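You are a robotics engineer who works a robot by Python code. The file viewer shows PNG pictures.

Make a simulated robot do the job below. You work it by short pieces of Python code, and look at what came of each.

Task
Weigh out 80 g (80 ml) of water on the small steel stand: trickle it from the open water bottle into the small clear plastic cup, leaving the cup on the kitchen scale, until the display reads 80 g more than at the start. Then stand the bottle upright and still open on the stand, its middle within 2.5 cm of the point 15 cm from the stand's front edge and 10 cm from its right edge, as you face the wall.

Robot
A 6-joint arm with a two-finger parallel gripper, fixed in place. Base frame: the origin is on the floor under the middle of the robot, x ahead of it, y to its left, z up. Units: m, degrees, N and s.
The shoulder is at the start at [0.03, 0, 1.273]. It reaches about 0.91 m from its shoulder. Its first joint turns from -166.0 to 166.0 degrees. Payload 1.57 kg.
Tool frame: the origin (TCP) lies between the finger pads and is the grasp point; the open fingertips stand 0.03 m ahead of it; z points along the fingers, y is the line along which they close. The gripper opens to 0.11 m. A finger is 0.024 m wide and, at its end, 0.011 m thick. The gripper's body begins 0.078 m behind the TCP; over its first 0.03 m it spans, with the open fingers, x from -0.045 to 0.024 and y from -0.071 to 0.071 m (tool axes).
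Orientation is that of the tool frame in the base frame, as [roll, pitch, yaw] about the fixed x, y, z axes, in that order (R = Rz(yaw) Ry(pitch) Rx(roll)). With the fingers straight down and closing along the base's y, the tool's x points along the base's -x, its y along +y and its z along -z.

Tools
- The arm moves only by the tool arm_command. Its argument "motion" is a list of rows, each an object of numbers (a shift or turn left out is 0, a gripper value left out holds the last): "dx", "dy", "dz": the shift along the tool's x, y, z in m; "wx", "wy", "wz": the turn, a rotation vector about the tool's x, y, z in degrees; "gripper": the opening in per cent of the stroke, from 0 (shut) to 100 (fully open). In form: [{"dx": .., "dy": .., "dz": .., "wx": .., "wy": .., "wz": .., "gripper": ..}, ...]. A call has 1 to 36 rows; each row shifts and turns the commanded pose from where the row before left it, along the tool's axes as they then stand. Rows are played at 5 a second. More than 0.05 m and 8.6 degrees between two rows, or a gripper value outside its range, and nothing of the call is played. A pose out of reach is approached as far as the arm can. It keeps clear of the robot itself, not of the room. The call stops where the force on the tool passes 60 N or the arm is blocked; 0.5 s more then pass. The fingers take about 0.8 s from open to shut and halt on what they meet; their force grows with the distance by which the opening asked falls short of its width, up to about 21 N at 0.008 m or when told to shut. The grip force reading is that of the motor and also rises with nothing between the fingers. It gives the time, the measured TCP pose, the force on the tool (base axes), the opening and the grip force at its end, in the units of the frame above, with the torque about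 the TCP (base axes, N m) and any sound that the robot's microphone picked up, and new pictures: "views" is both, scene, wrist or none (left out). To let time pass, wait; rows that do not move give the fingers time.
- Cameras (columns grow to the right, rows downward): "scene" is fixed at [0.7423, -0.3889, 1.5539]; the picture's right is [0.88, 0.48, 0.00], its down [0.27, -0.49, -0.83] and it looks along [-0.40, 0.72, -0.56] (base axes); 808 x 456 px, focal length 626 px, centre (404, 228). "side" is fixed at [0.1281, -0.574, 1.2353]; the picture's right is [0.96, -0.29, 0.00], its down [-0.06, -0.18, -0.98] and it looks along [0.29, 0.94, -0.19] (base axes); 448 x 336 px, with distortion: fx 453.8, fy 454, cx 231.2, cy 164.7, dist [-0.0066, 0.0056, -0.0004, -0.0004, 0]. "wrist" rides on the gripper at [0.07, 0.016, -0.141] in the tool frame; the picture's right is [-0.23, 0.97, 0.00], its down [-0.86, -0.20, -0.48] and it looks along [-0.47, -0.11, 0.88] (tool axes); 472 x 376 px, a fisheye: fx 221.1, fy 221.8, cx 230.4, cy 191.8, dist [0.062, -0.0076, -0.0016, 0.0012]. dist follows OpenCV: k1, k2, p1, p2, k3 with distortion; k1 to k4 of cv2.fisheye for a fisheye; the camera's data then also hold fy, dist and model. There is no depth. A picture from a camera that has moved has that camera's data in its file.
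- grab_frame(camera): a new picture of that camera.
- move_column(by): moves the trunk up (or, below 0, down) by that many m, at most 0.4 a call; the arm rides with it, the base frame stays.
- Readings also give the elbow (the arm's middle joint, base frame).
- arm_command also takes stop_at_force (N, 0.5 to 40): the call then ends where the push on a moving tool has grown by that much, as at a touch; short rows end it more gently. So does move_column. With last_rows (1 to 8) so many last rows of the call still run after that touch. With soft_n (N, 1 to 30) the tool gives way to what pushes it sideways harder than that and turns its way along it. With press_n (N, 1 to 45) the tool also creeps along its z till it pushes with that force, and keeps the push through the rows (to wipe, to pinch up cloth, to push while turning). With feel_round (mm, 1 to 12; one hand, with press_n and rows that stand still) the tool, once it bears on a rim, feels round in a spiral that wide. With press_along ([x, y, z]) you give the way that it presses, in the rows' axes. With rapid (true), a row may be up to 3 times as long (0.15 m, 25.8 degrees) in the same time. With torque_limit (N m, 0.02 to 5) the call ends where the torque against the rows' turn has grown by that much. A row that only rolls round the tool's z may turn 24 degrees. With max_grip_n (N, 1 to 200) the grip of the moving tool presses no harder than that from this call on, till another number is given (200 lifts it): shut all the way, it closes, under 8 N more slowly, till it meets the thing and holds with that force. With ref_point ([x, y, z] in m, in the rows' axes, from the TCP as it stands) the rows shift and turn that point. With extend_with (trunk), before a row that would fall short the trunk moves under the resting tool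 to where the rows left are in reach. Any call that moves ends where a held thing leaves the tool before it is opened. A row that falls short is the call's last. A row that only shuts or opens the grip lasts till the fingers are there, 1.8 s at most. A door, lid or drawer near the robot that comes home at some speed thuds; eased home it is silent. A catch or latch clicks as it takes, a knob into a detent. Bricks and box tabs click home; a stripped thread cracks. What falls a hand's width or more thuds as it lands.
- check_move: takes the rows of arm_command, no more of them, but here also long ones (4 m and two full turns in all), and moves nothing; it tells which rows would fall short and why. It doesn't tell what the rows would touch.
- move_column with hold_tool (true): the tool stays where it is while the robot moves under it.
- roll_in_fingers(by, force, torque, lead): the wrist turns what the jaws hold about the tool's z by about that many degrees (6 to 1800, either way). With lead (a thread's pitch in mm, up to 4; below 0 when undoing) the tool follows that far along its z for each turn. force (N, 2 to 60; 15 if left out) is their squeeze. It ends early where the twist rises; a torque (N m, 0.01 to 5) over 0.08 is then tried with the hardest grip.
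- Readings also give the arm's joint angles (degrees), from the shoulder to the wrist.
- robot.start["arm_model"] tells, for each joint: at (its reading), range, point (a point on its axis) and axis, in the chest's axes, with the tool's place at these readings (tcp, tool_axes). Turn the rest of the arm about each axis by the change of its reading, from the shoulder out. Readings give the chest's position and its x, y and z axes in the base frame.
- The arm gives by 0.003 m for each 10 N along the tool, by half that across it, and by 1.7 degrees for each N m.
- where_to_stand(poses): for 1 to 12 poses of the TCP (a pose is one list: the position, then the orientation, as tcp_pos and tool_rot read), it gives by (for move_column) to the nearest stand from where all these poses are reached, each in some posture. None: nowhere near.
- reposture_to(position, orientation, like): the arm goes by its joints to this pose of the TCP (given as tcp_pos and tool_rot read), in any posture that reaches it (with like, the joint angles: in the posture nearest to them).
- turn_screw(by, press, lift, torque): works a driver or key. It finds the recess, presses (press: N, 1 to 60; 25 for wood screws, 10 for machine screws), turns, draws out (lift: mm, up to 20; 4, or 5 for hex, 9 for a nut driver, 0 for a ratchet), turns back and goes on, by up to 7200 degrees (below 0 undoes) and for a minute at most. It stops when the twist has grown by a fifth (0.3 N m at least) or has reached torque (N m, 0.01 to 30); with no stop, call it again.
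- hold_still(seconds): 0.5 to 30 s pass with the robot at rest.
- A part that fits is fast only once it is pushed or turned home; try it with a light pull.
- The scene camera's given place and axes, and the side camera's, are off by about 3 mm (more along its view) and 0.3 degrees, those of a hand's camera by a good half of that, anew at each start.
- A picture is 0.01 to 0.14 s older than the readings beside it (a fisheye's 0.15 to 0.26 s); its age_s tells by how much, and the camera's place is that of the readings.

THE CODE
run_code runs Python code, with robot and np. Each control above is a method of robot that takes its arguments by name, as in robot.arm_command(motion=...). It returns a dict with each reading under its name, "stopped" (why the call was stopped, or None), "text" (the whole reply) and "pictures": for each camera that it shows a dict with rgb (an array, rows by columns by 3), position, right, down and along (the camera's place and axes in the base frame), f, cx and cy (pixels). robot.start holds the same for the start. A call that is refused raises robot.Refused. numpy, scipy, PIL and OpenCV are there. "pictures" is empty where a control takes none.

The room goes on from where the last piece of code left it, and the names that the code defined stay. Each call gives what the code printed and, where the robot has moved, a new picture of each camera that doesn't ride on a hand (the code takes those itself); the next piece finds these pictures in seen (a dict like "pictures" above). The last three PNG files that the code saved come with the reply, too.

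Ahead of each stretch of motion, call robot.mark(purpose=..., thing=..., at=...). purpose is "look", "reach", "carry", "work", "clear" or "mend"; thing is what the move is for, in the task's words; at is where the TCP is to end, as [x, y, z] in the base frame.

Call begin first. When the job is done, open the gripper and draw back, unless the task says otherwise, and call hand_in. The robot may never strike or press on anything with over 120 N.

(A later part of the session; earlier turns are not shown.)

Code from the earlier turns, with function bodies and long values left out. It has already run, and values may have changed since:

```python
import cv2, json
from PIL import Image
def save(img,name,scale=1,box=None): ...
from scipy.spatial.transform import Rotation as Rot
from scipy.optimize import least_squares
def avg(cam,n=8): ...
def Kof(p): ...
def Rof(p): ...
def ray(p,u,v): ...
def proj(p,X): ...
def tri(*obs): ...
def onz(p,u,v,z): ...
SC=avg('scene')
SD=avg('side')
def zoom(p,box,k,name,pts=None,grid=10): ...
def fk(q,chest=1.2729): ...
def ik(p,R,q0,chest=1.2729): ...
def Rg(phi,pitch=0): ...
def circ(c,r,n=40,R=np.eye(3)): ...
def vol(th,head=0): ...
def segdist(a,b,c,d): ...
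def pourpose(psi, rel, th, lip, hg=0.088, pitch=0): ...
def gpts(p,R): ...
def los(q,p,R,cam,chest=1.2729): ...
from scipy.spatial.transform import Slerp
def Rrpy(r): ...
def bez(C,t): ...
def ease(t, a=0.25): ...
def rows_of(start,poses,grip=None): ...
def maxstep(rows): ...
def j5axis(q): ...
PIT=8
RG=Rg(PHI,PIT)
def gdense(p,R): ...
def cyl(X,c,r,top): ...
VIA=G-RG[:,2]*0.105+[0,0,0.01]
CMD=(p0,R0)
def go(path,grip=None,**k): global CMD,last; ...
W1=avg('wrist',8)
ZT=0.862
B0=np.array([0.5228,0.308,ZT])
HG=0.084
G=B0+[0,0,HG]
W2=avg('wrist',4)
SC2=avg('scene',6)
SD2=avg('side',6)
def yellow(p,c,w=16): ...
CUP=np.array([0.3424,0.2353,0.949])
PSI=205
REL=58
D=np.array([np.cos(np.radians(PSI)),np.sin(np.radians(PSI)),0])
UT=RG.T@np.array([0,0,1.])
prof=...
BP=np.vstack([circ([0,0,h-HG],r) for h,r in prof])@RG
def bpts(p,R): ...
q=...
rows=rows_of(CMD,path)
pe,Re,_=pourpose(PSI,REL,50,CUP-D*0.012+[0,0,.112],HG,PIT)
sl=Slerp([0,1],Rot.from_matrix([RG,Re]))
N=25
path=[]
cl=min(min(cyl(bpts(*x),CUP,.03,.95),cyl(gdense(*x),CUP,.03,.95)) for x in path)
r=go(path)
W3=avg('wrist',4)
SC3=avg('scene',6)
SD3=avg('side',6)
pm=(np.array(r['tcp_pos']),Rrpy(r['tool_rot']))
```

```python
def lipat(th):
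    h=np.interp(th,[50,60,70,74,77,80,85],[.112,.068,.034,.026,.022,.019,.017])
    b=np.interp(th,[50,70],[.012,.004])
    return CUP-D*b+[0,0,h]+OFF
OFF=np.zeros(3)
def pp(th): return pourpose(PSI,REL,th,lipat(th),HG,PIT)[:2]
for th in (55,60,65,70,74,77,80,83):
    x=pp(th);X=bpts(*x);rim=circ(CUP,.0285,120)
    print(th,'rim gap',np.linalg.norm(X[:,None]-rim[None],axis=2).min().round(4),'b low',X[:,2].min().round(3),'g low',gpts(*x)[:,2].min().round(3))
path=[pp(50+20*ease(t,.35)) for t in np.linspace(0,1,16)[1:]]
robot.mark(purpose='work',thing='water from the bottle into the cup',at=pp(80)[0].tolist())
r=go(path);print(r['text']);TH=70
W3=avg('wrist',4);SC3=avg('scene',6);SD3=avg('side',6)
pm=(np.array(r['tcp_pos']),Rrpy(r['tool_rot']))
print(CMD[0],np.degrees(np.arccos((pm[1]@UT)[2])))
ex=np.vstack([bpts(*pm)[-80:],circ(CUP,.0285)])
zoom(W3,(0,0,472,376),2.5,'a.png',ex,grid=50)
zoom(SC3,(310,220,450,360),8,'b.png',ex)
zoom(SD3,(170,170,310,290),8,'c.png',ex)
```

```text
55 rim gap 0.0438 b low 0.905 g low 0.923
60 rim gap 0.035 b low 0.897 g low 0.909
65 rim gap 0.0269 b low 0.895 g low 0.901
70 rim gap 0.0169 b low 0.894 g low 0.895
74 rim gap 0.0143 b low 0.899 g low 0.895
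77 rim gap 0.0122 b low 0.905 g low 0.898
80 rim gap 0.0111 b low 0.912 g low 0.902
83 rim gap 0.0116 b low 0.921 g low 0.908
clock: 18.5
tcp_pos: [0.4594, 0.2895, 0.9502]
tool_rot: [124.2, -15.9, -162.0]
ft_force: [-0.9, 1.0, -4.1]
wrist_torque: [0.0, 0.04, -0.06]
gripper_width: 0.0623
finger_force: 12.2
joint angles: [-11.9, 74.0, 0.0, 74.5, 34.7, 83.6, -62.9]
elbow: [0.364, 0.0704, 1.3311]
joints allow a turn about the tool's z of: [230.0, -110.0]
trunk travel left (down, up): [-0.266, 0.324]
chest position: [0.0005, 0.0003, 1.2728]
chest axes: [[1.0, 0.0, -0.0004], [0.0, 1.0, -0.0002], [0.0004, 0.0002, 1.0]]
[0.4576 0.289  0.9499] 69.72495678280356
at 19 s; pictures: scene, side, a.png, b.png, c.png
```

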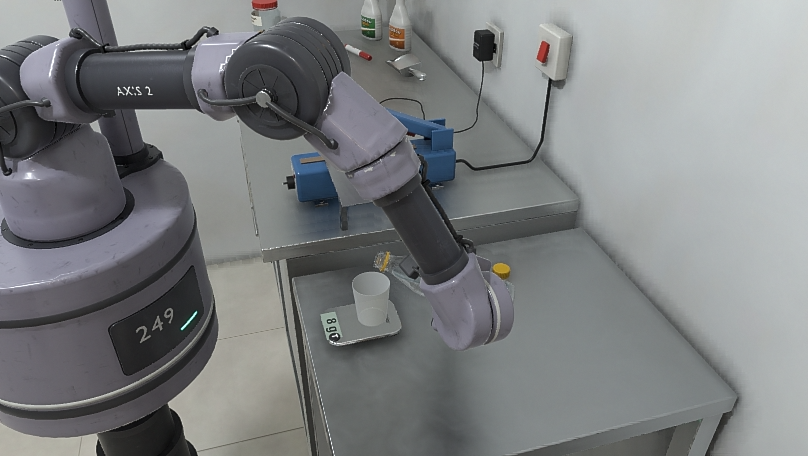

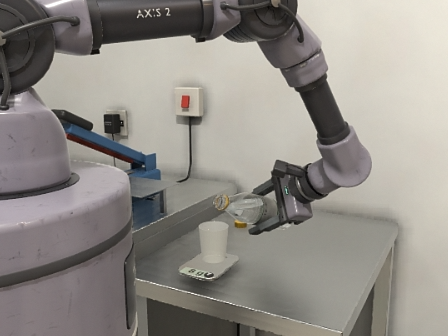

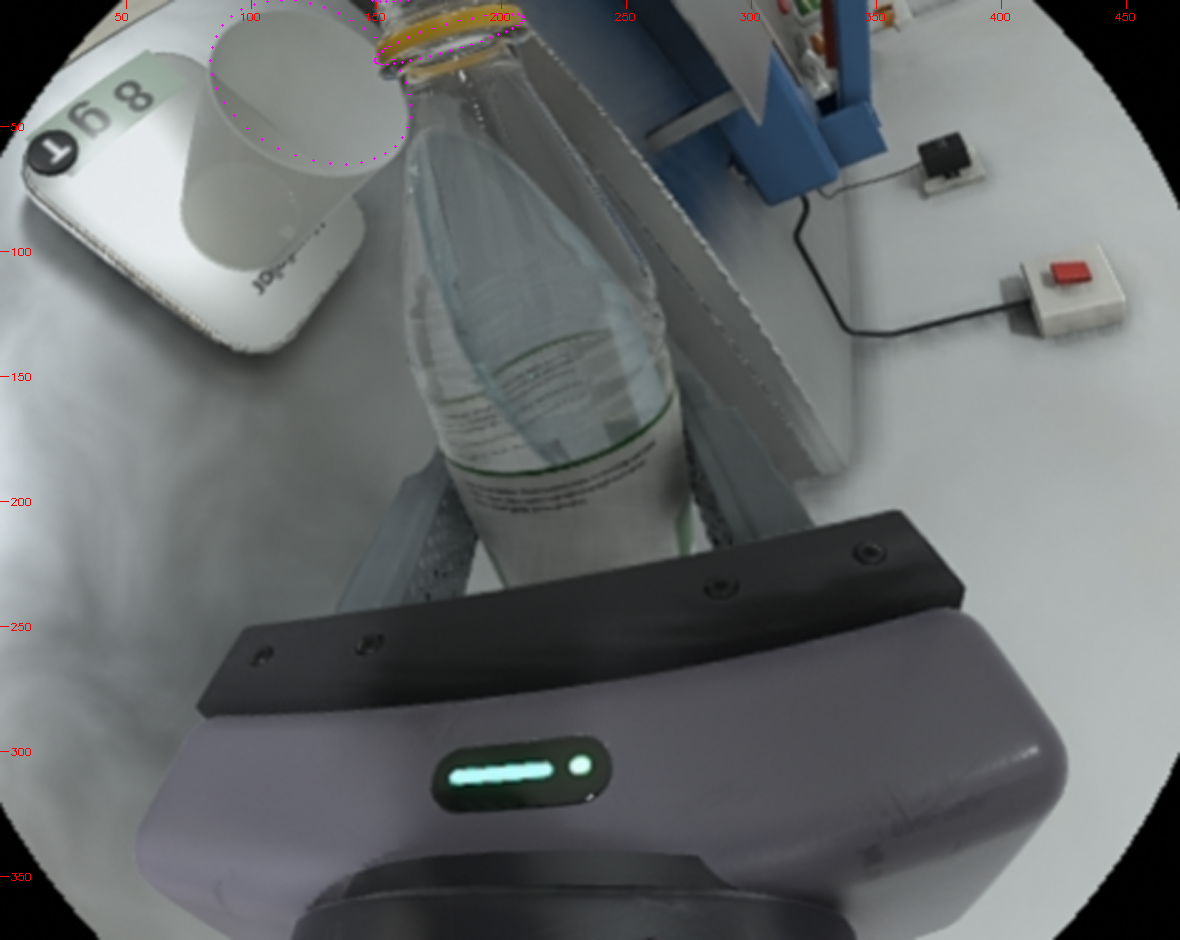

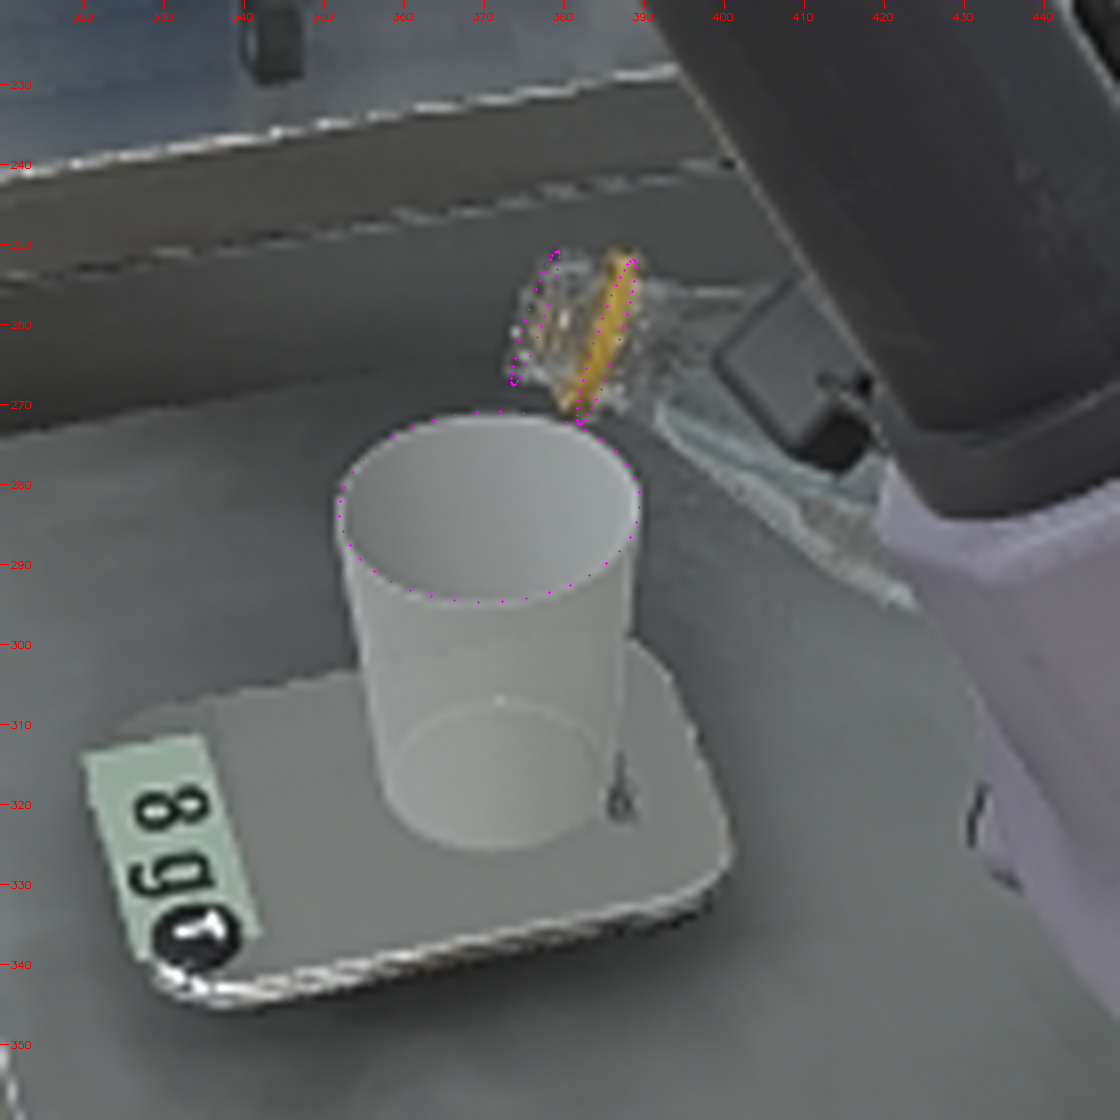

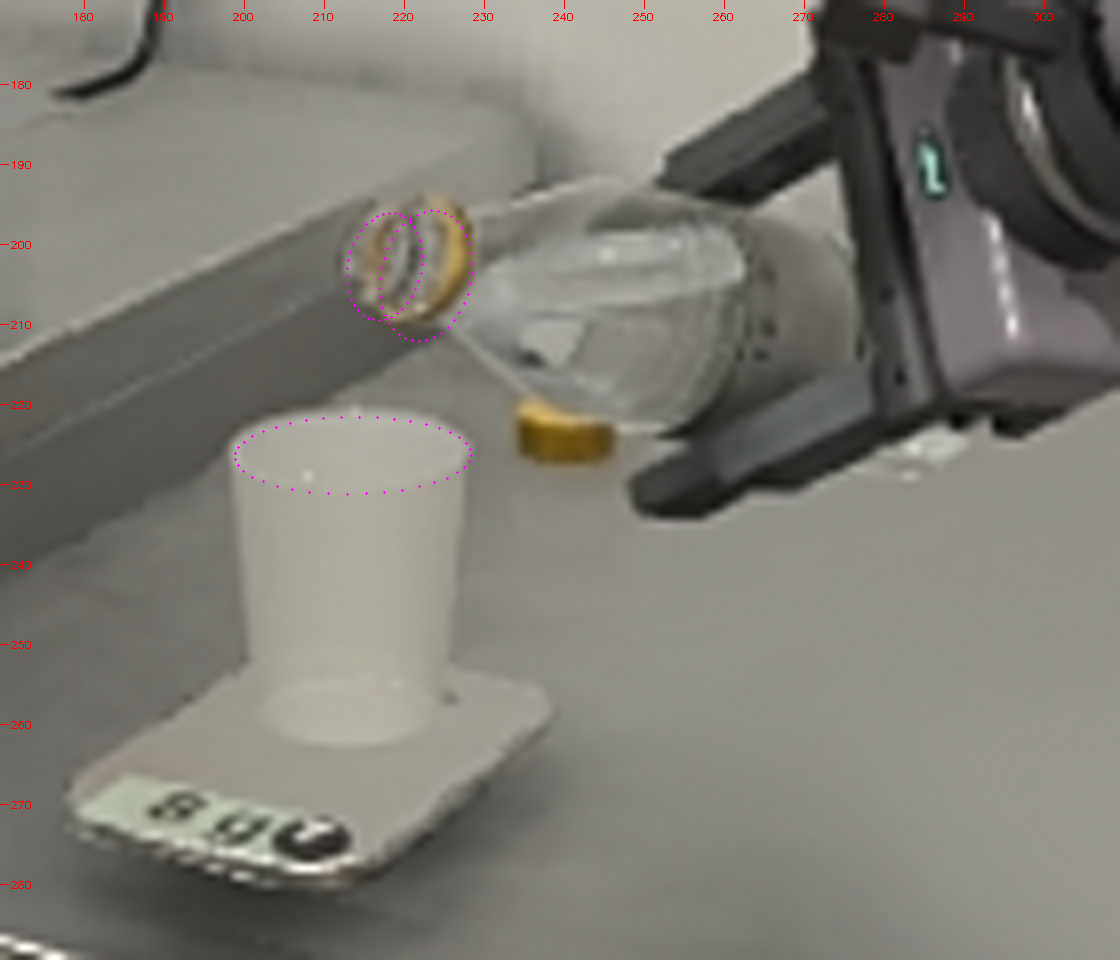

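```python
ring,_=tri((SC,384.2,261),(SD,222.4,202.1));ax=pm[1]@UT
dn=np.array([0,0,-1.]);dn-=ax*(dn@ax);dn/=np.linalg.norm(dn)
lip=ring+ax*.0142+dn*.011;print('ring',ring,_,'lip-cup',lip-tri((SC,370.6,283.1),(SD,213.4,225.8))[0])
quad=np.float32([[334.6,311.0],[342.3,336.6],[326.8,339.6],[319.7,313.7]]) # TL,TR,BR,BL
Wd,Hd=168,66
Hm=cv2.getPerspectiveTransform(quad,np.float32([[0,0],[Wd,0],[Wd,Hd],[0,Hd]]))
def rect(rgb): return cv2.warpPerspective(rgb,Hm,(Wd,Hd),flags=cv2.INTER_CUBIC)
Q3=np.array([onz(SC,u,v,0.8815) for u,v in quad]);print(Q3,np.linalg.norm(Q3[0]-Q3[1]),np.linalg.norm(Q3[0]-Q3[3]))
def rectw(p,m=0.15):
    a,b=np.meshgrid(np.linspace(-m,1+m,int(Wd*(1+2*m))),np.linspace(-2*m,1+2*m,int(Hd*(1+4*m))))
    X=Q3[0]+a.reshape(-1,1)*(Q3[1]-Q3[0])+b.reshape(-1,1)*(Q3[3]-Q3[0]);uv=proj(p,X).astype(np.float32)
    return cv2.remap(p['rgb'],uv[:,0].reshape(a.shape),uv[:,1].reshape(a.shape),cv2.INTER_CUBIC)
save(rect(SC3['rgb']),'a.png',4);save(rectw(avg('wrist',8)),'b.png',4)
from PIL import ImageFont,ImageDraw
im=Image.new('L',(700,200),255);d=ImageDraw.Draw(im)
try:
    f=ImageFont.load_default(50);d.text((5,0),'8 g 0123456789',font=f,fill=0);d.text((5,60),'8 g 0123456789',font=f,fill=0,stroke_width=1)
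except Exception as e: print(e)
for n in ('DejaVuSans.ttf','DejaVuSans-Bold.ttf','LiberationSans-Regular.ttf'):
    try: ImageFont.truetype(n,50);print('have',n)
    except Exception as e: print('no',n)
im.save('c.png')
```

```text
ring [0.3626 0.2426 0.9933] [0.000514158728664629, 0.0005141587286645769] lip-cup [0.0048 0.0007 0.0384]
[[0.2842 0.2163 0.8815]
 [0.3269 0.1738 0.8815]
 [0.3099 0.1571 0.8815]
 [0.2671 0.1996 0.8815]] 0.060224054447967204 0.023921455058852067
no DejaVuSans.ttf
no DejaVuSans-Bold.ttf
no LiberationSans-Regular.ttf
at 19 s; pictures: a.png, b.png, c.png
```

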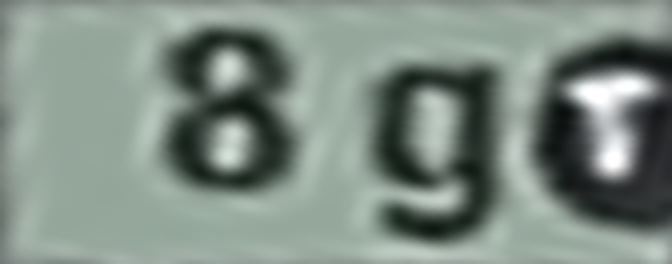

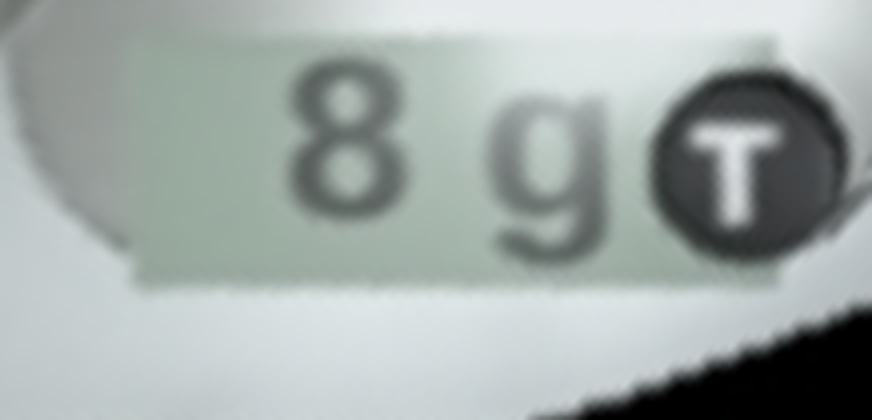

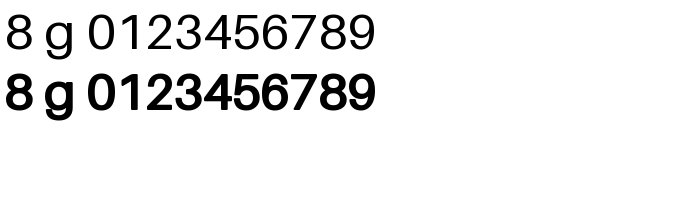

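```python
from scipy.optimize import minimize
import time
FONT=ImageFont.load_default(200)
def base(txt,st=4):
    im=Image.new('L',(800,320),0);ImageDraw.Draw(im).text((400,200),txt,font=FONT,fill=255,stroke_width=st,anchor='ms');return cv2.GaussianBlur(np.array(im,np.float32)/255,(0,0),1.5)
def rend(b,x,k=1):
    sx,sy,ox,oy,sh,bl=x;sx*=k;sy*=k
    M=np.array([[sx,sh,ox-400*sx-150*sh],[0,sy,oy-150*sy]]);a=cv2.warpAffine(b,M,(Wd,Hd))
    a=cv2.GaussianBlur(a,(0,0),abs(bl)*1.3,sigmaY=abs(bl));return a+0.8*(a-cv2.GaussianBlur(a,(0,0),6,sigmaY=4.5))
def nv(a): a=a[4:-4,6:128].astype(np.float32).ravel();a=a-a.mean();return a/np.linalg.norm(a)
def feat(rgb): return -nv(rect(rgb).astype(np.float32).mean(2))
f0=feat(SC3['rgb']);best=None
for st in (2,4,6):
    b=base('8 g',st);o=minimize(lambda x:-nv(rend(b,x))@f0,[.28,.28,84,34,0.001,2],method='Nelder-Mead',options=dict(maxiter=1200));print(st,o.fun,o.x)
    if best is None or o.fun<best[0]:best=(o.fun,st,o.x)
_,ST,XF=best
TV=[];TM=[]
for n in range(0,125):
    b=base(f'{n} g',ST)
    for k in ((1,) if n<10 else (1,.96,.92,.87,.8)):
        for dx in(-1.5,0,1.5):
            x=XF.copy();x[2]+=dx;TV.append(n);TM.append(nv(rend(b,x,k)))
TV=np.array(TV);TM=np.array(TM)
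def ocr(rgb):
    c=TM@feat(rgb);i=c.argmax();return int(TV[i]),round(float(c[i]),3),round(float(c[i]-c[TV!=TV[i]].max()),3)
for i in range(4):
    t=time.time();g=robot.grab_frame(camera='scene');t1=time.time();print(ocr(g['pictures']['scene']['rgb']),t1-t,time.time()-t1,list(g))
```

```text
2 -0.9145647883415222 [ 0.3168  0.2753 83.7587 32.5412  0.0011  2.4806]
4 -0.9092476963996887 [ 0.3169  0.2729 83.7436 32.4714  0.001   2.1137]
6 -0.902144193649292 [ 0.3166  0.271  83.7336 32.4959  0.001   2.0651]
(8, 0.915, 0.041) 0.9944536685943604 0.002630472183227539 ['stopped', 'text', 'taken', 'pictures']
(8, 0.915, 0.042) 0.7197656631469727 0.0025327205657958984 ['stopped', 'text', 'taken', 'pictures']
(8, 0.915, 0.042) 0.689068078994751 0.002774953842163086 ['stopped', 'text', 'taken', 'pictures']
(8, 0.915, 0.041) 0.6802868843078613 0.0026798248291015625 ['stopped', 'text', 'taken', 'pictures']
at 19 s; pictures: none, as the robot has not moved
```

```python
HIST=[]
def tilt(to,n,views='scene',e=False):
    global TH
    path=[pp(TH+(to-TH)*(ease(t,.35) if e else t)) for t in np.linspace(0,1,n+1)[1:]]
    r=go(path,views=views);TH=to
    o=ocr(r['pictures']['scene']['rgb']);act=np.degrees(np.arccos((Rrpy(r['tool_rot'])@UT)[2]))
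    HIST.append((r['clock'],TH,act,o,r['pictures']['scene']['rgb']));print(r['clock'],round(TH,2),round(act,2),o,r['stopped'])
    assert not r['stopped']
    return o
def sheet(H,name):
    T=[]
    for c,th,act,o,rgb in H:
        t=np.vstack([rect(rgb),np.full((18,Wd,3),255,np.uint8)]);cv2.putText(t,f'{c} {th:.1f} {o[0]}',(2,Hd+14),0,.5,(0,0,0),1);T.append(t)
    while len(T)%6:T.append(T[0]*0)
    Image.fromarray(np.vstack([np.hstack(T[i:i+6]) for i in range(0,len(T),6)])).save(name)
robot.mark(purpose='work',thing='water from the bottle into the cup',at=pp(80)[0].tolist())
o=tilt(74,7)
while o[0]==8 and o[1]>.88 and TH<79.5:
    o=tilt(TH+.6,3)
w=robot.grab_frame(camera='wrist')['pictures']['wrist']
sheet(HIST,'a.png');save(w['rgb'],'b.png',3,(0,0,300,220));save(HIST[-1][4],'c.png',7,(310,230,430,360))
```

```text
20.9 74 74.06 (8, 0.915, 0.042) None
21.9 74.6 74.47 (8, 0.915, 0.041) None
22.8 75.2 74.88 (8, 0.915, 0.041) None
23.7 75.8 75.74 (8, 0.915, 0.042) None
24.6 76.4 76.15 (8, 0.915, 0.042) None
25.7 77.0 77.17 (8, 0.915, 0.042) None
26.9 77.6 77.46 (8, 0.915, 0.041) None
27.7 78.2 77.98 (9, 0.893, 0.034) None
at 28 s; pictures: scene, side, a.png, b.png, c.png
```

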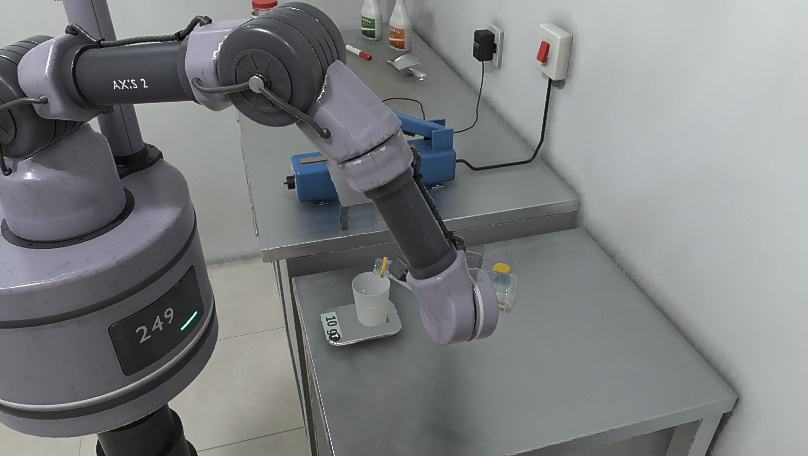

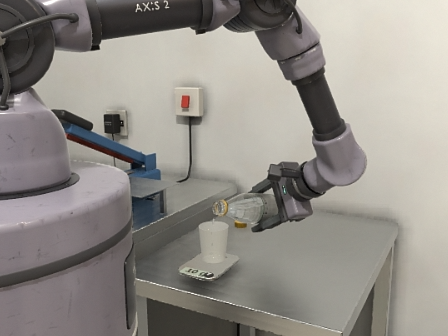

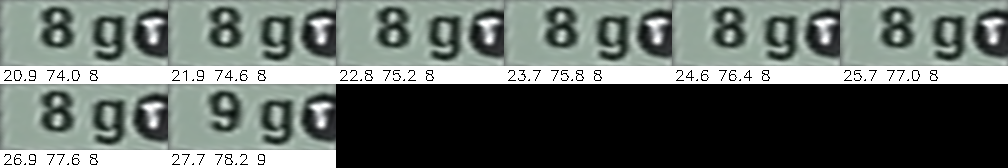

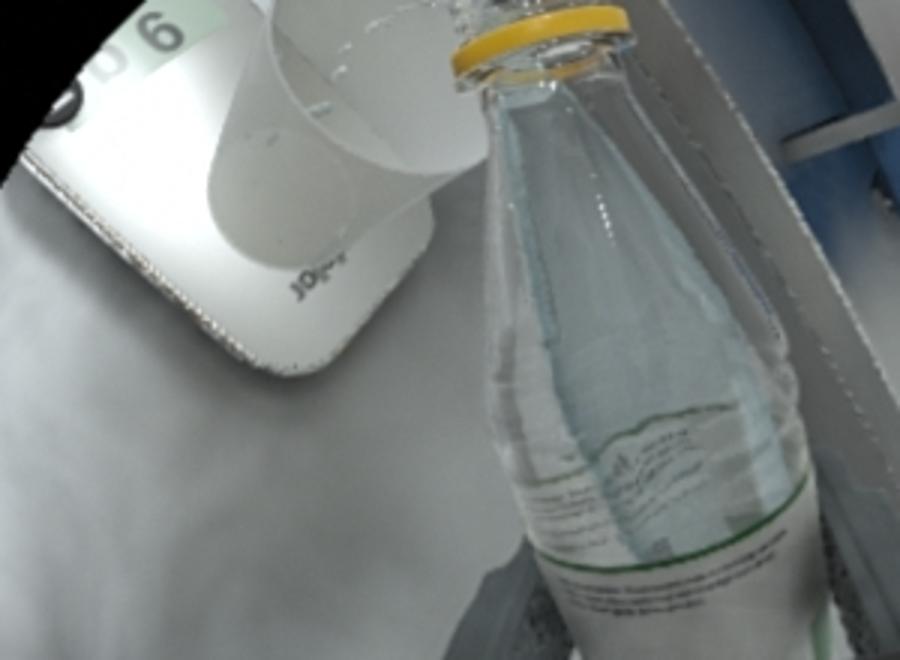

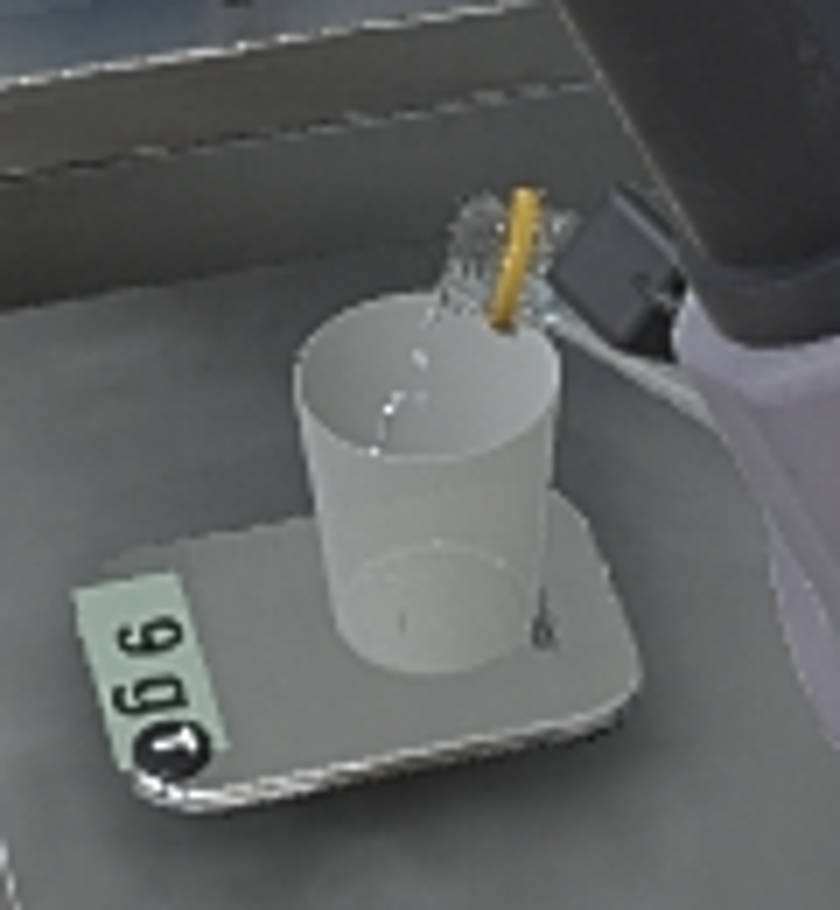

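```python
print(ocr(seen['scene']['rgb']))
n0=len(HIST)
def rate(k=3):
    H=HIST[-k:];return (H[-1][3][0]-H[0][3][0])/(H[-1][0]-H[0][0])
for i in range(16):
    OFF=-D*min(.003,.001*(i+1))
    q=rate()
    st=0.4 if q<2.2 else (0.25 if q<4 else (0.1 if q<5.5 else 0))
    o=tilt(min(81.0,TH+st),3)
    if o[0]>=45 or o[1]<.75: break
sheet(HIST[n0:],'a.png');save(HIST[-1][4],'c.png',7,(310,230,430,360))
```

```text
(10, 0.869, 0.012)
32.3 78.6 78.39 (20, 0.895, 0.011) None
33.1 78.85 78.89 (20, 0.895, 0.011) None
34.3 79.25 79.31 (22, 0.879, 0.044) None
35.4 79.65 79.62 (26, 0.898, 0.009) None
36.2 79.9 79.62 (29, 0.893, 0.029) None
37.0 80.15 80.13 (32, 0.858, 0.027) None
37.8 80.4 80.13 (36, 0.886, 0.014) None
38.7 80.5 80.58 (40, 0.886, 0.01) None
39.6 80.6 80.58 (44, 0.885, 0.048) None
40.4 80.7 80.58 (46, 0.893, 0.013) None
at 41 s; pictures: scene, side, a.png, c.png
```

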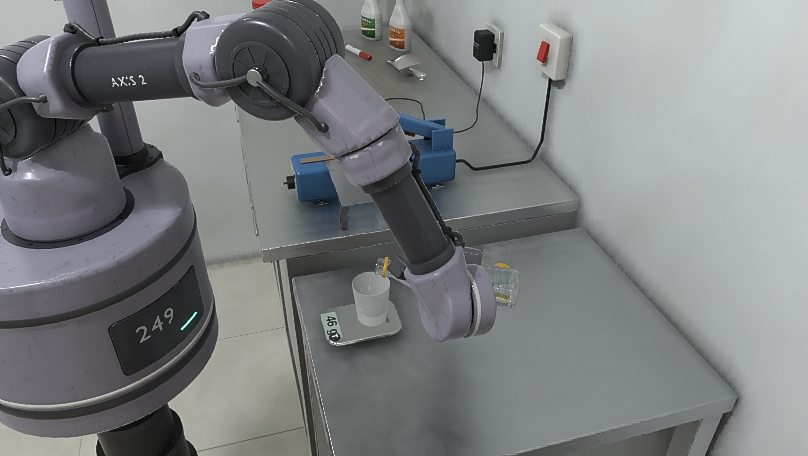

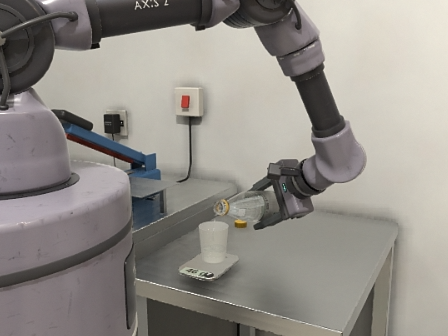

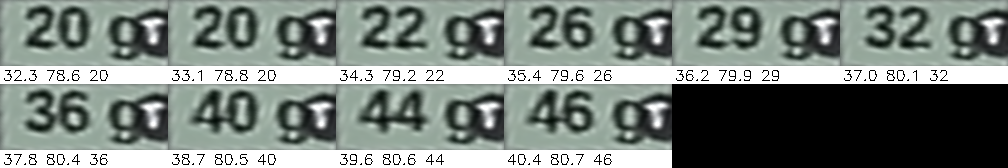

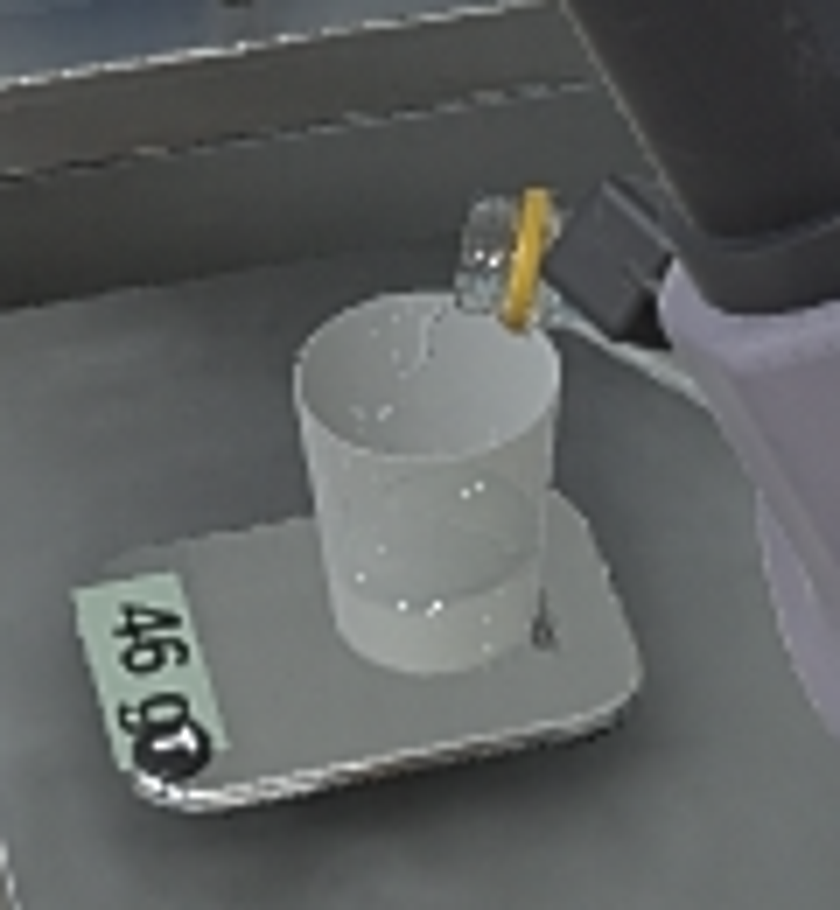

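```python
def watch(sec=.5):
    r=robot.hold_still(seconds=sec);rgb=robot.grab_frame(camera='scene')['pictures']['scene']['rgb']
    o=ocr(rgb);act=np.degrees(np.arccos((Rrpy(r['tool_rot'])@UT)[2]))
    HIST.append((r['clock'],TH,act,o,rgb));print(r['clock'],round(TH,2),round(act,2),o);return o
n0=len(HIST)
for i in range(14):
    o=watch()
    v=[h[3][0] for h in HIST[-3:]]
    if v[-1]>=81 and v[-2]>=76 and v[-3]>=72: tilt(TH-3,3);break
    if i>=2 and v[-1]==v[-3]: break
sheet(HIST[n0:],'a.png');save(HIST[-1][4],'c.png',6,(310,230,470,370))
w=robot.grab_frame(camera='wrist')['pictures']['wrist'];save(w['rgb'],'b.png',3,(0,0,300,260))
```

```text
44.6 80.7 80.58 (59, 0.876, 0.03)
45.4 80.7 80.58 (59, 0.875, 0.03)
46.2 80.7 80.58 (59, 0.876, 0.03)
at 47 s; pictures: scene, side, a.png, c.png, b.png
```

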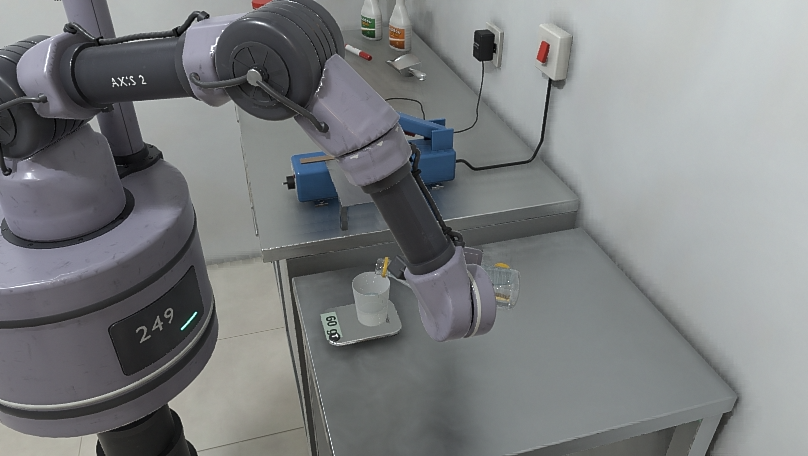

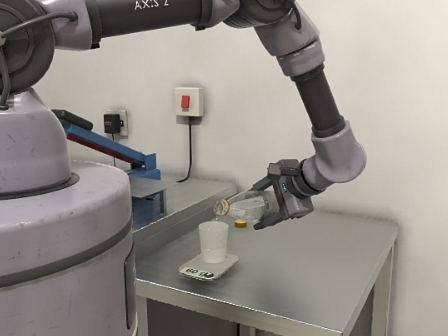

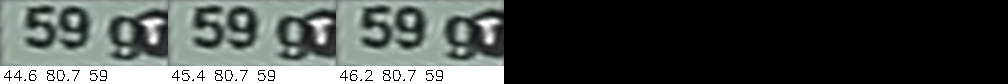

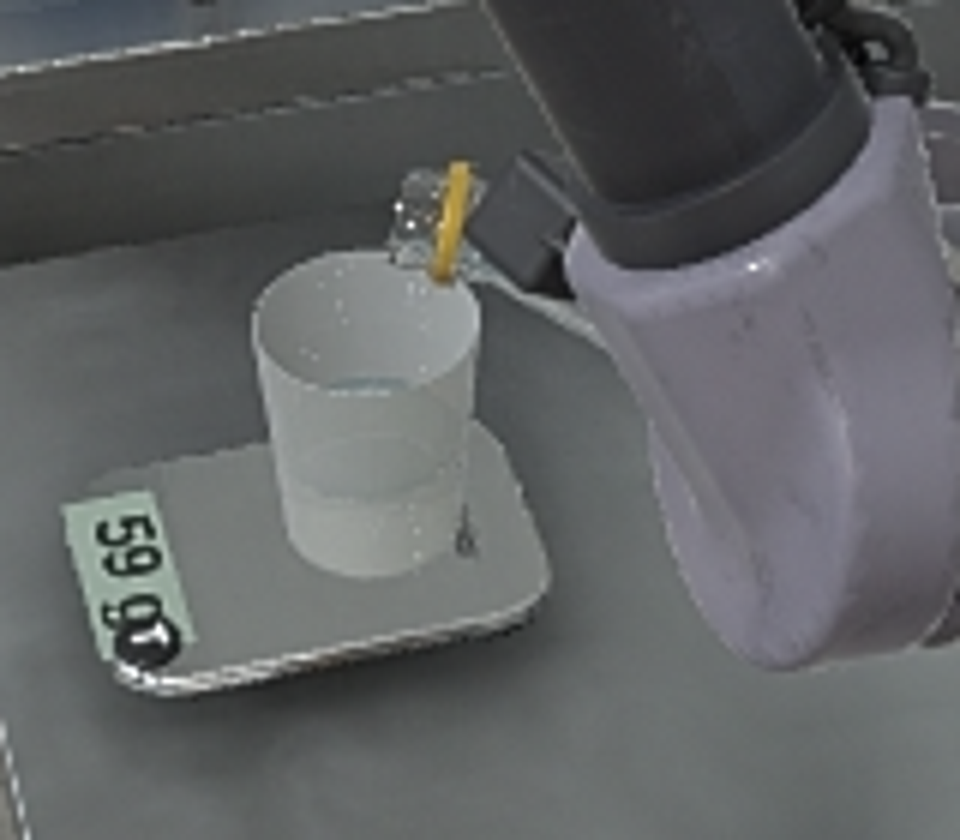

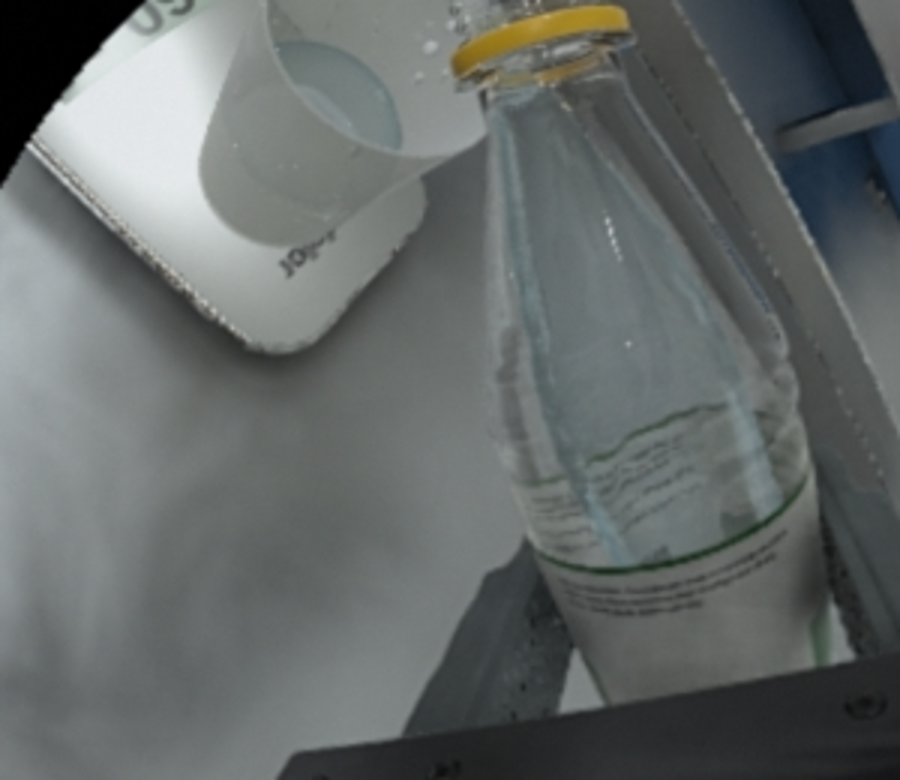

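```python
n0=len(HIST);o=watch()
a=robot.grab_frame(camera='side')['pictures']['side'];b=dict(SC);b['rgb']=HIST[-1][4]
w=robot.grab_frame(camera='wrist')['pictures']['wrist']
zoom(a,(165,180,325,295),8,'a.png');zoom(b,(310,235,540,375),6,'b.png');save(w['rgb'],'c.png',2.5)
```

```text
50.7 80.7 80.58 (52, 0.828, 0.012)
at 51 s; pictures: scene, side, a.png, b.png, c.png
```

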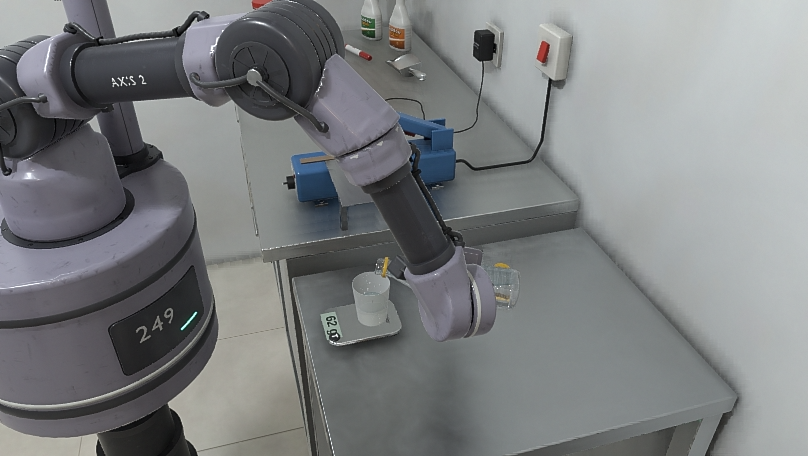

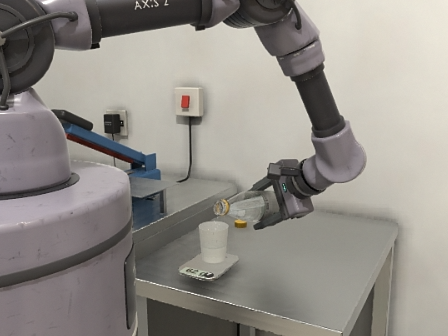

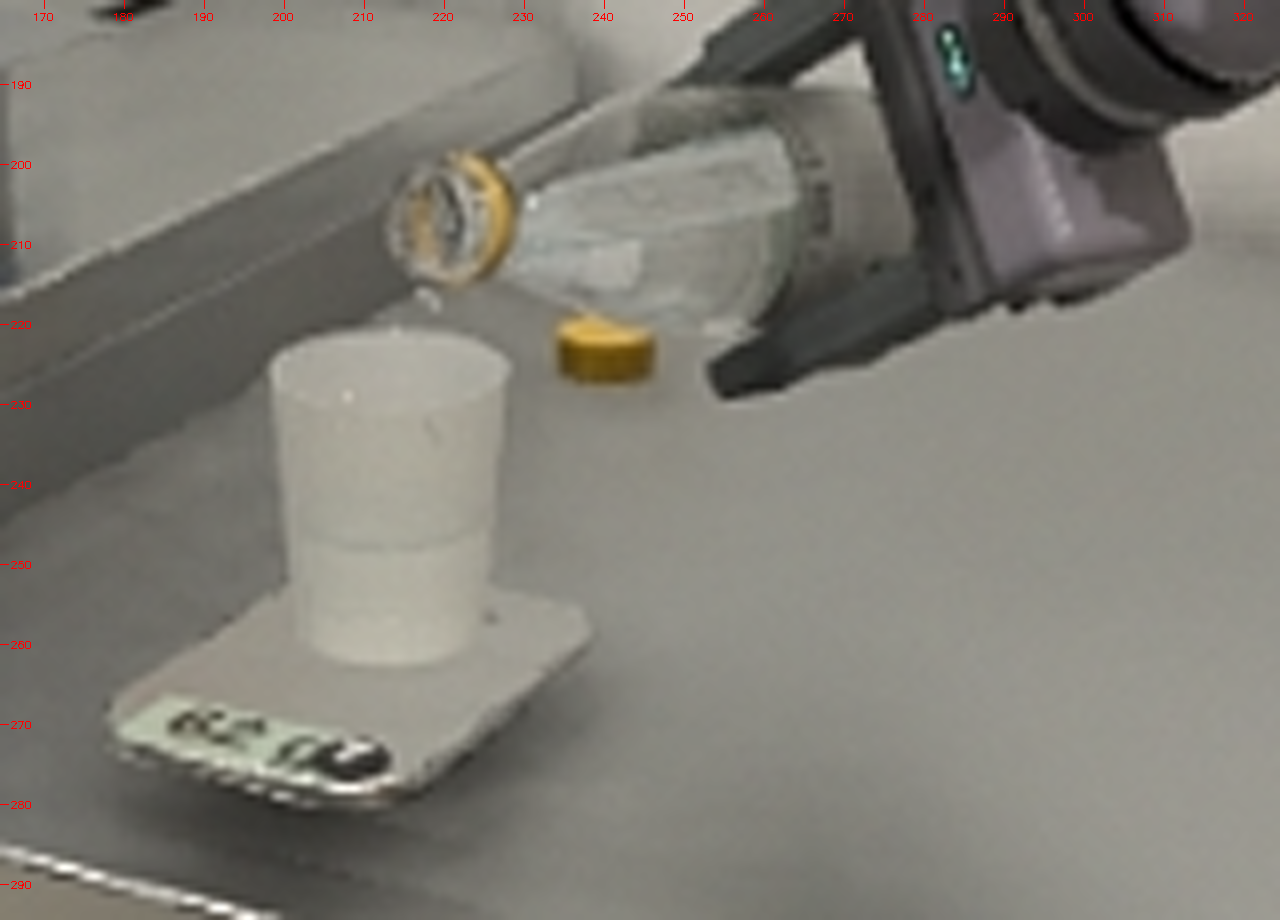

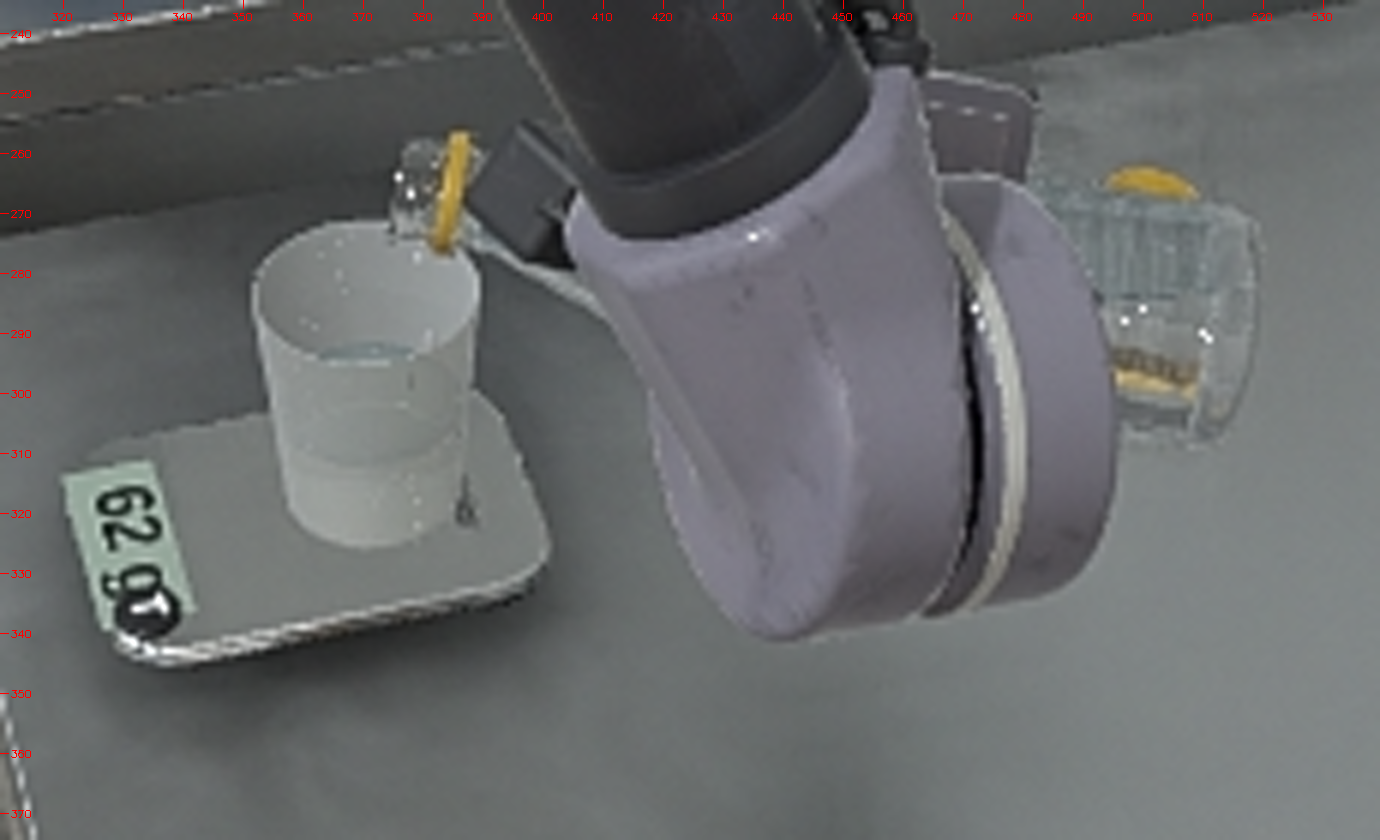

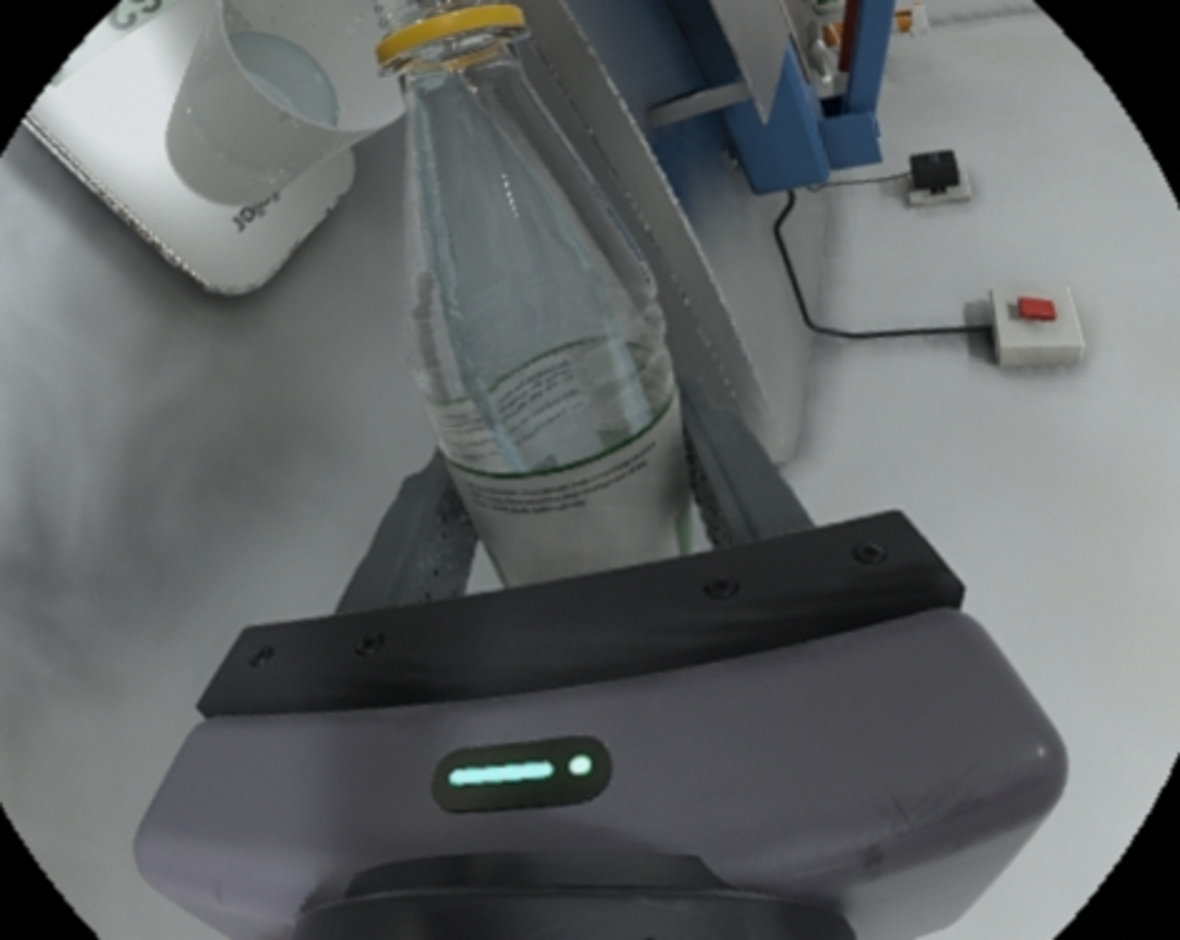

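```python
lab=[h[3][0] for h in HIST];lab[-1]=62
S={}
for l,h in zip(lab,HIST):S[l]=h[4]
Y,X=np.mgrid[308:342,316:346];uv=cv2.perspectiveTransform(np.c_[X.ravel(),Y.ravel()].astype(np.float32)[None],Hm)[0].reshape(34,30,2)
mask=(uv[...,0]>12)&(uv[...,0]<100)&(uv[...,1]>5)&(uv[...,1]<58)
K=4;Yh,Xh=np.mgrid[0:34*K,0:30*K];uvh=cv2.perspectiveTransform(np.c_[(Xh.ravel()+.5)/K-.5+316,(Yh.ravel()+.5)/K-.5+308].astype(np.float32)[None],Hm)[0].reshape(34*K,30*K,2)
def nm(a): a=a[mask].astype(float);a-=a.mean();return a/np.linalg.norm(a)
def feat2(rgb): return nm(rgb[308:342,316:346].astype(float)@[.3,.59,.11])
def rend2(b,x,dx=0,dy=0):
    sx,sy,ox,oy,sh,sv,bl,us,ub,ga=x
    u=uvh[...,0]-ox-dx;v=uvh[...,1]-oy-dy
    a=cv2.remap(b,((u+sh*v)/sx+400).astype(np.float32),((v+sv*u)/sy+150).astype(np.float32),cv2.INTER_LINEAR)
    a=cv2.resize(cv2.GaussianBlur(1-.93*a,(0,0),abs(bl)*K+.01),(30,34),interpolation=cv2.INTER_AREA)**abs(ga)
    return a+us*(a-cv2.GaussianBlur(a,(0,0),abs(ub)+.01))
FS={l:feat2(v) for l,v in S.items()};best=None
for st in (3,5,7):
    Bs={l:cv2.GaussianBlur(base(f'{l} g',st),(0,0),2) for l in S}
    o=least_squares(lambda x:np.concatenate([nm(rend2(Bs[l],x))-FS[l] for l in S]),[.3,.275,83.7,32.5,0.01,0.01,.5,1,1,.5],diff_step=1e-2,x_scale=[.01,.01,1,1,.02,.02,.1,.2,.2,.1],max_nfev=40)
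    o=minimize(lambda x:sum(1-nm(rend2(Bs[l],x))@FS[l] for l in S),o.x,method='Nelder-Mead',options=dict(maxfev=900))
    print(st,o.fun,o.x)
    if best is None or o.fun<best[0]:best=(o.fun,st,o.x)
_,ST,XF=best
TV=[];TM=[]
for n in range(0,110):
    b=cv2.GaussianBlur(base(f'{n} g',ST),(0,0),2)
    for dx in(-2,-1,0,1,2):
        for dy in (-.7,0,.7):TV.append(n);TM.append(nm(rend2(b,XF,dx,dy)))
TV=np.array(TV);TM=np.array(TM);feat=feat2
for l in S:print(l,ocr(S[l]))
```

```text
3 1.2556527000956552 [ 0.294   0.2731 81.1086 32.0323 -0.0313  0.0024  0.0766 -3.1972  0.1617  1.7297]
5 1.2393665157061302 [ 0.2932  0.2711 81.0849 32.0703 -0.0286 -0.0004  0.3813  1.791   0.6477  1.0387]
7 1.3160179546908808 [ 0.2933  0.2693 81.1061 32.2022 -0.0295 -0.0079  0.2615  1.1898  0.7481  0.8448]
8 (8, 0.817, 0.046)
9 (9, 0.796, 0.071)
20 (20, 0.943, 0.028)
22 (22, 0.939, 0.113)
26 (26, 0.932, 0.006)
29 (29, 0.938, 0.048)
32 (32, 0.929, 0.06)
36 (36, 0.937, 0.009)
40 (40, 0.933, 0.03)
44 (44, 0.941, 0.181)
46 (46, 0.928, 0.002)
59 (59, 0.942, 0.046)
62 (52, 0.898, 0.007)
at 51 s; pictures: none, as the robot has not moved
```

```python
L2=[l for l in S if l>9]
Bs={l:cv2.GaussianBlur(base(f'{l} g',5),(0,0),2) for l in L2}
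o=minimize(lambda x:sum(1-nm(rend2(Bs[l],x))@FS[l] for l in L2),XF,method='Powell',options=dict(maxfev=1500));XF=o.x;print(o.fun,XF)
rowsim=[]
for l in L2:
    full=np.zeros((456,808),np.float32);t=rend2(Bs[l],XF);g=S[l][308:342,316:346].astype(float)@[.3,.59,.11]
    k=np.polyfit(t[mask],g[mask],1);full[308:342,316:346]=t*k[0]+k[1]
    a=rect(S[l]).astype(float)@[.3,.59,.11];b=rect(full)
    rowsim.append(np.clip(np.hstack([a,b,128+(a-b)*1.5]),0,255).astype(np.uint8));print(l,nm(t)@FS[l])
save(np.vstack(rowsim),'a.png',1.7)
```

```text
0.7432461865797976 [ 0.2877  0.2717 80.3666 32.2622 -0.0101 -0.0091  0.3822  1.844   0.7247  1.1341]
20 0.9462552704978401
22 0.9343239881298456
26 0.9341055464921583
29 0.9402637097533124
32 0.9362473052204904
36 0.9376609157480066
40 0.9299530305646684
44 0.9348298296848471
46 0.9168670485722865
59 0.9434209798363885
62 0.9028261889203586
at 51 s; pictures: a.png
```

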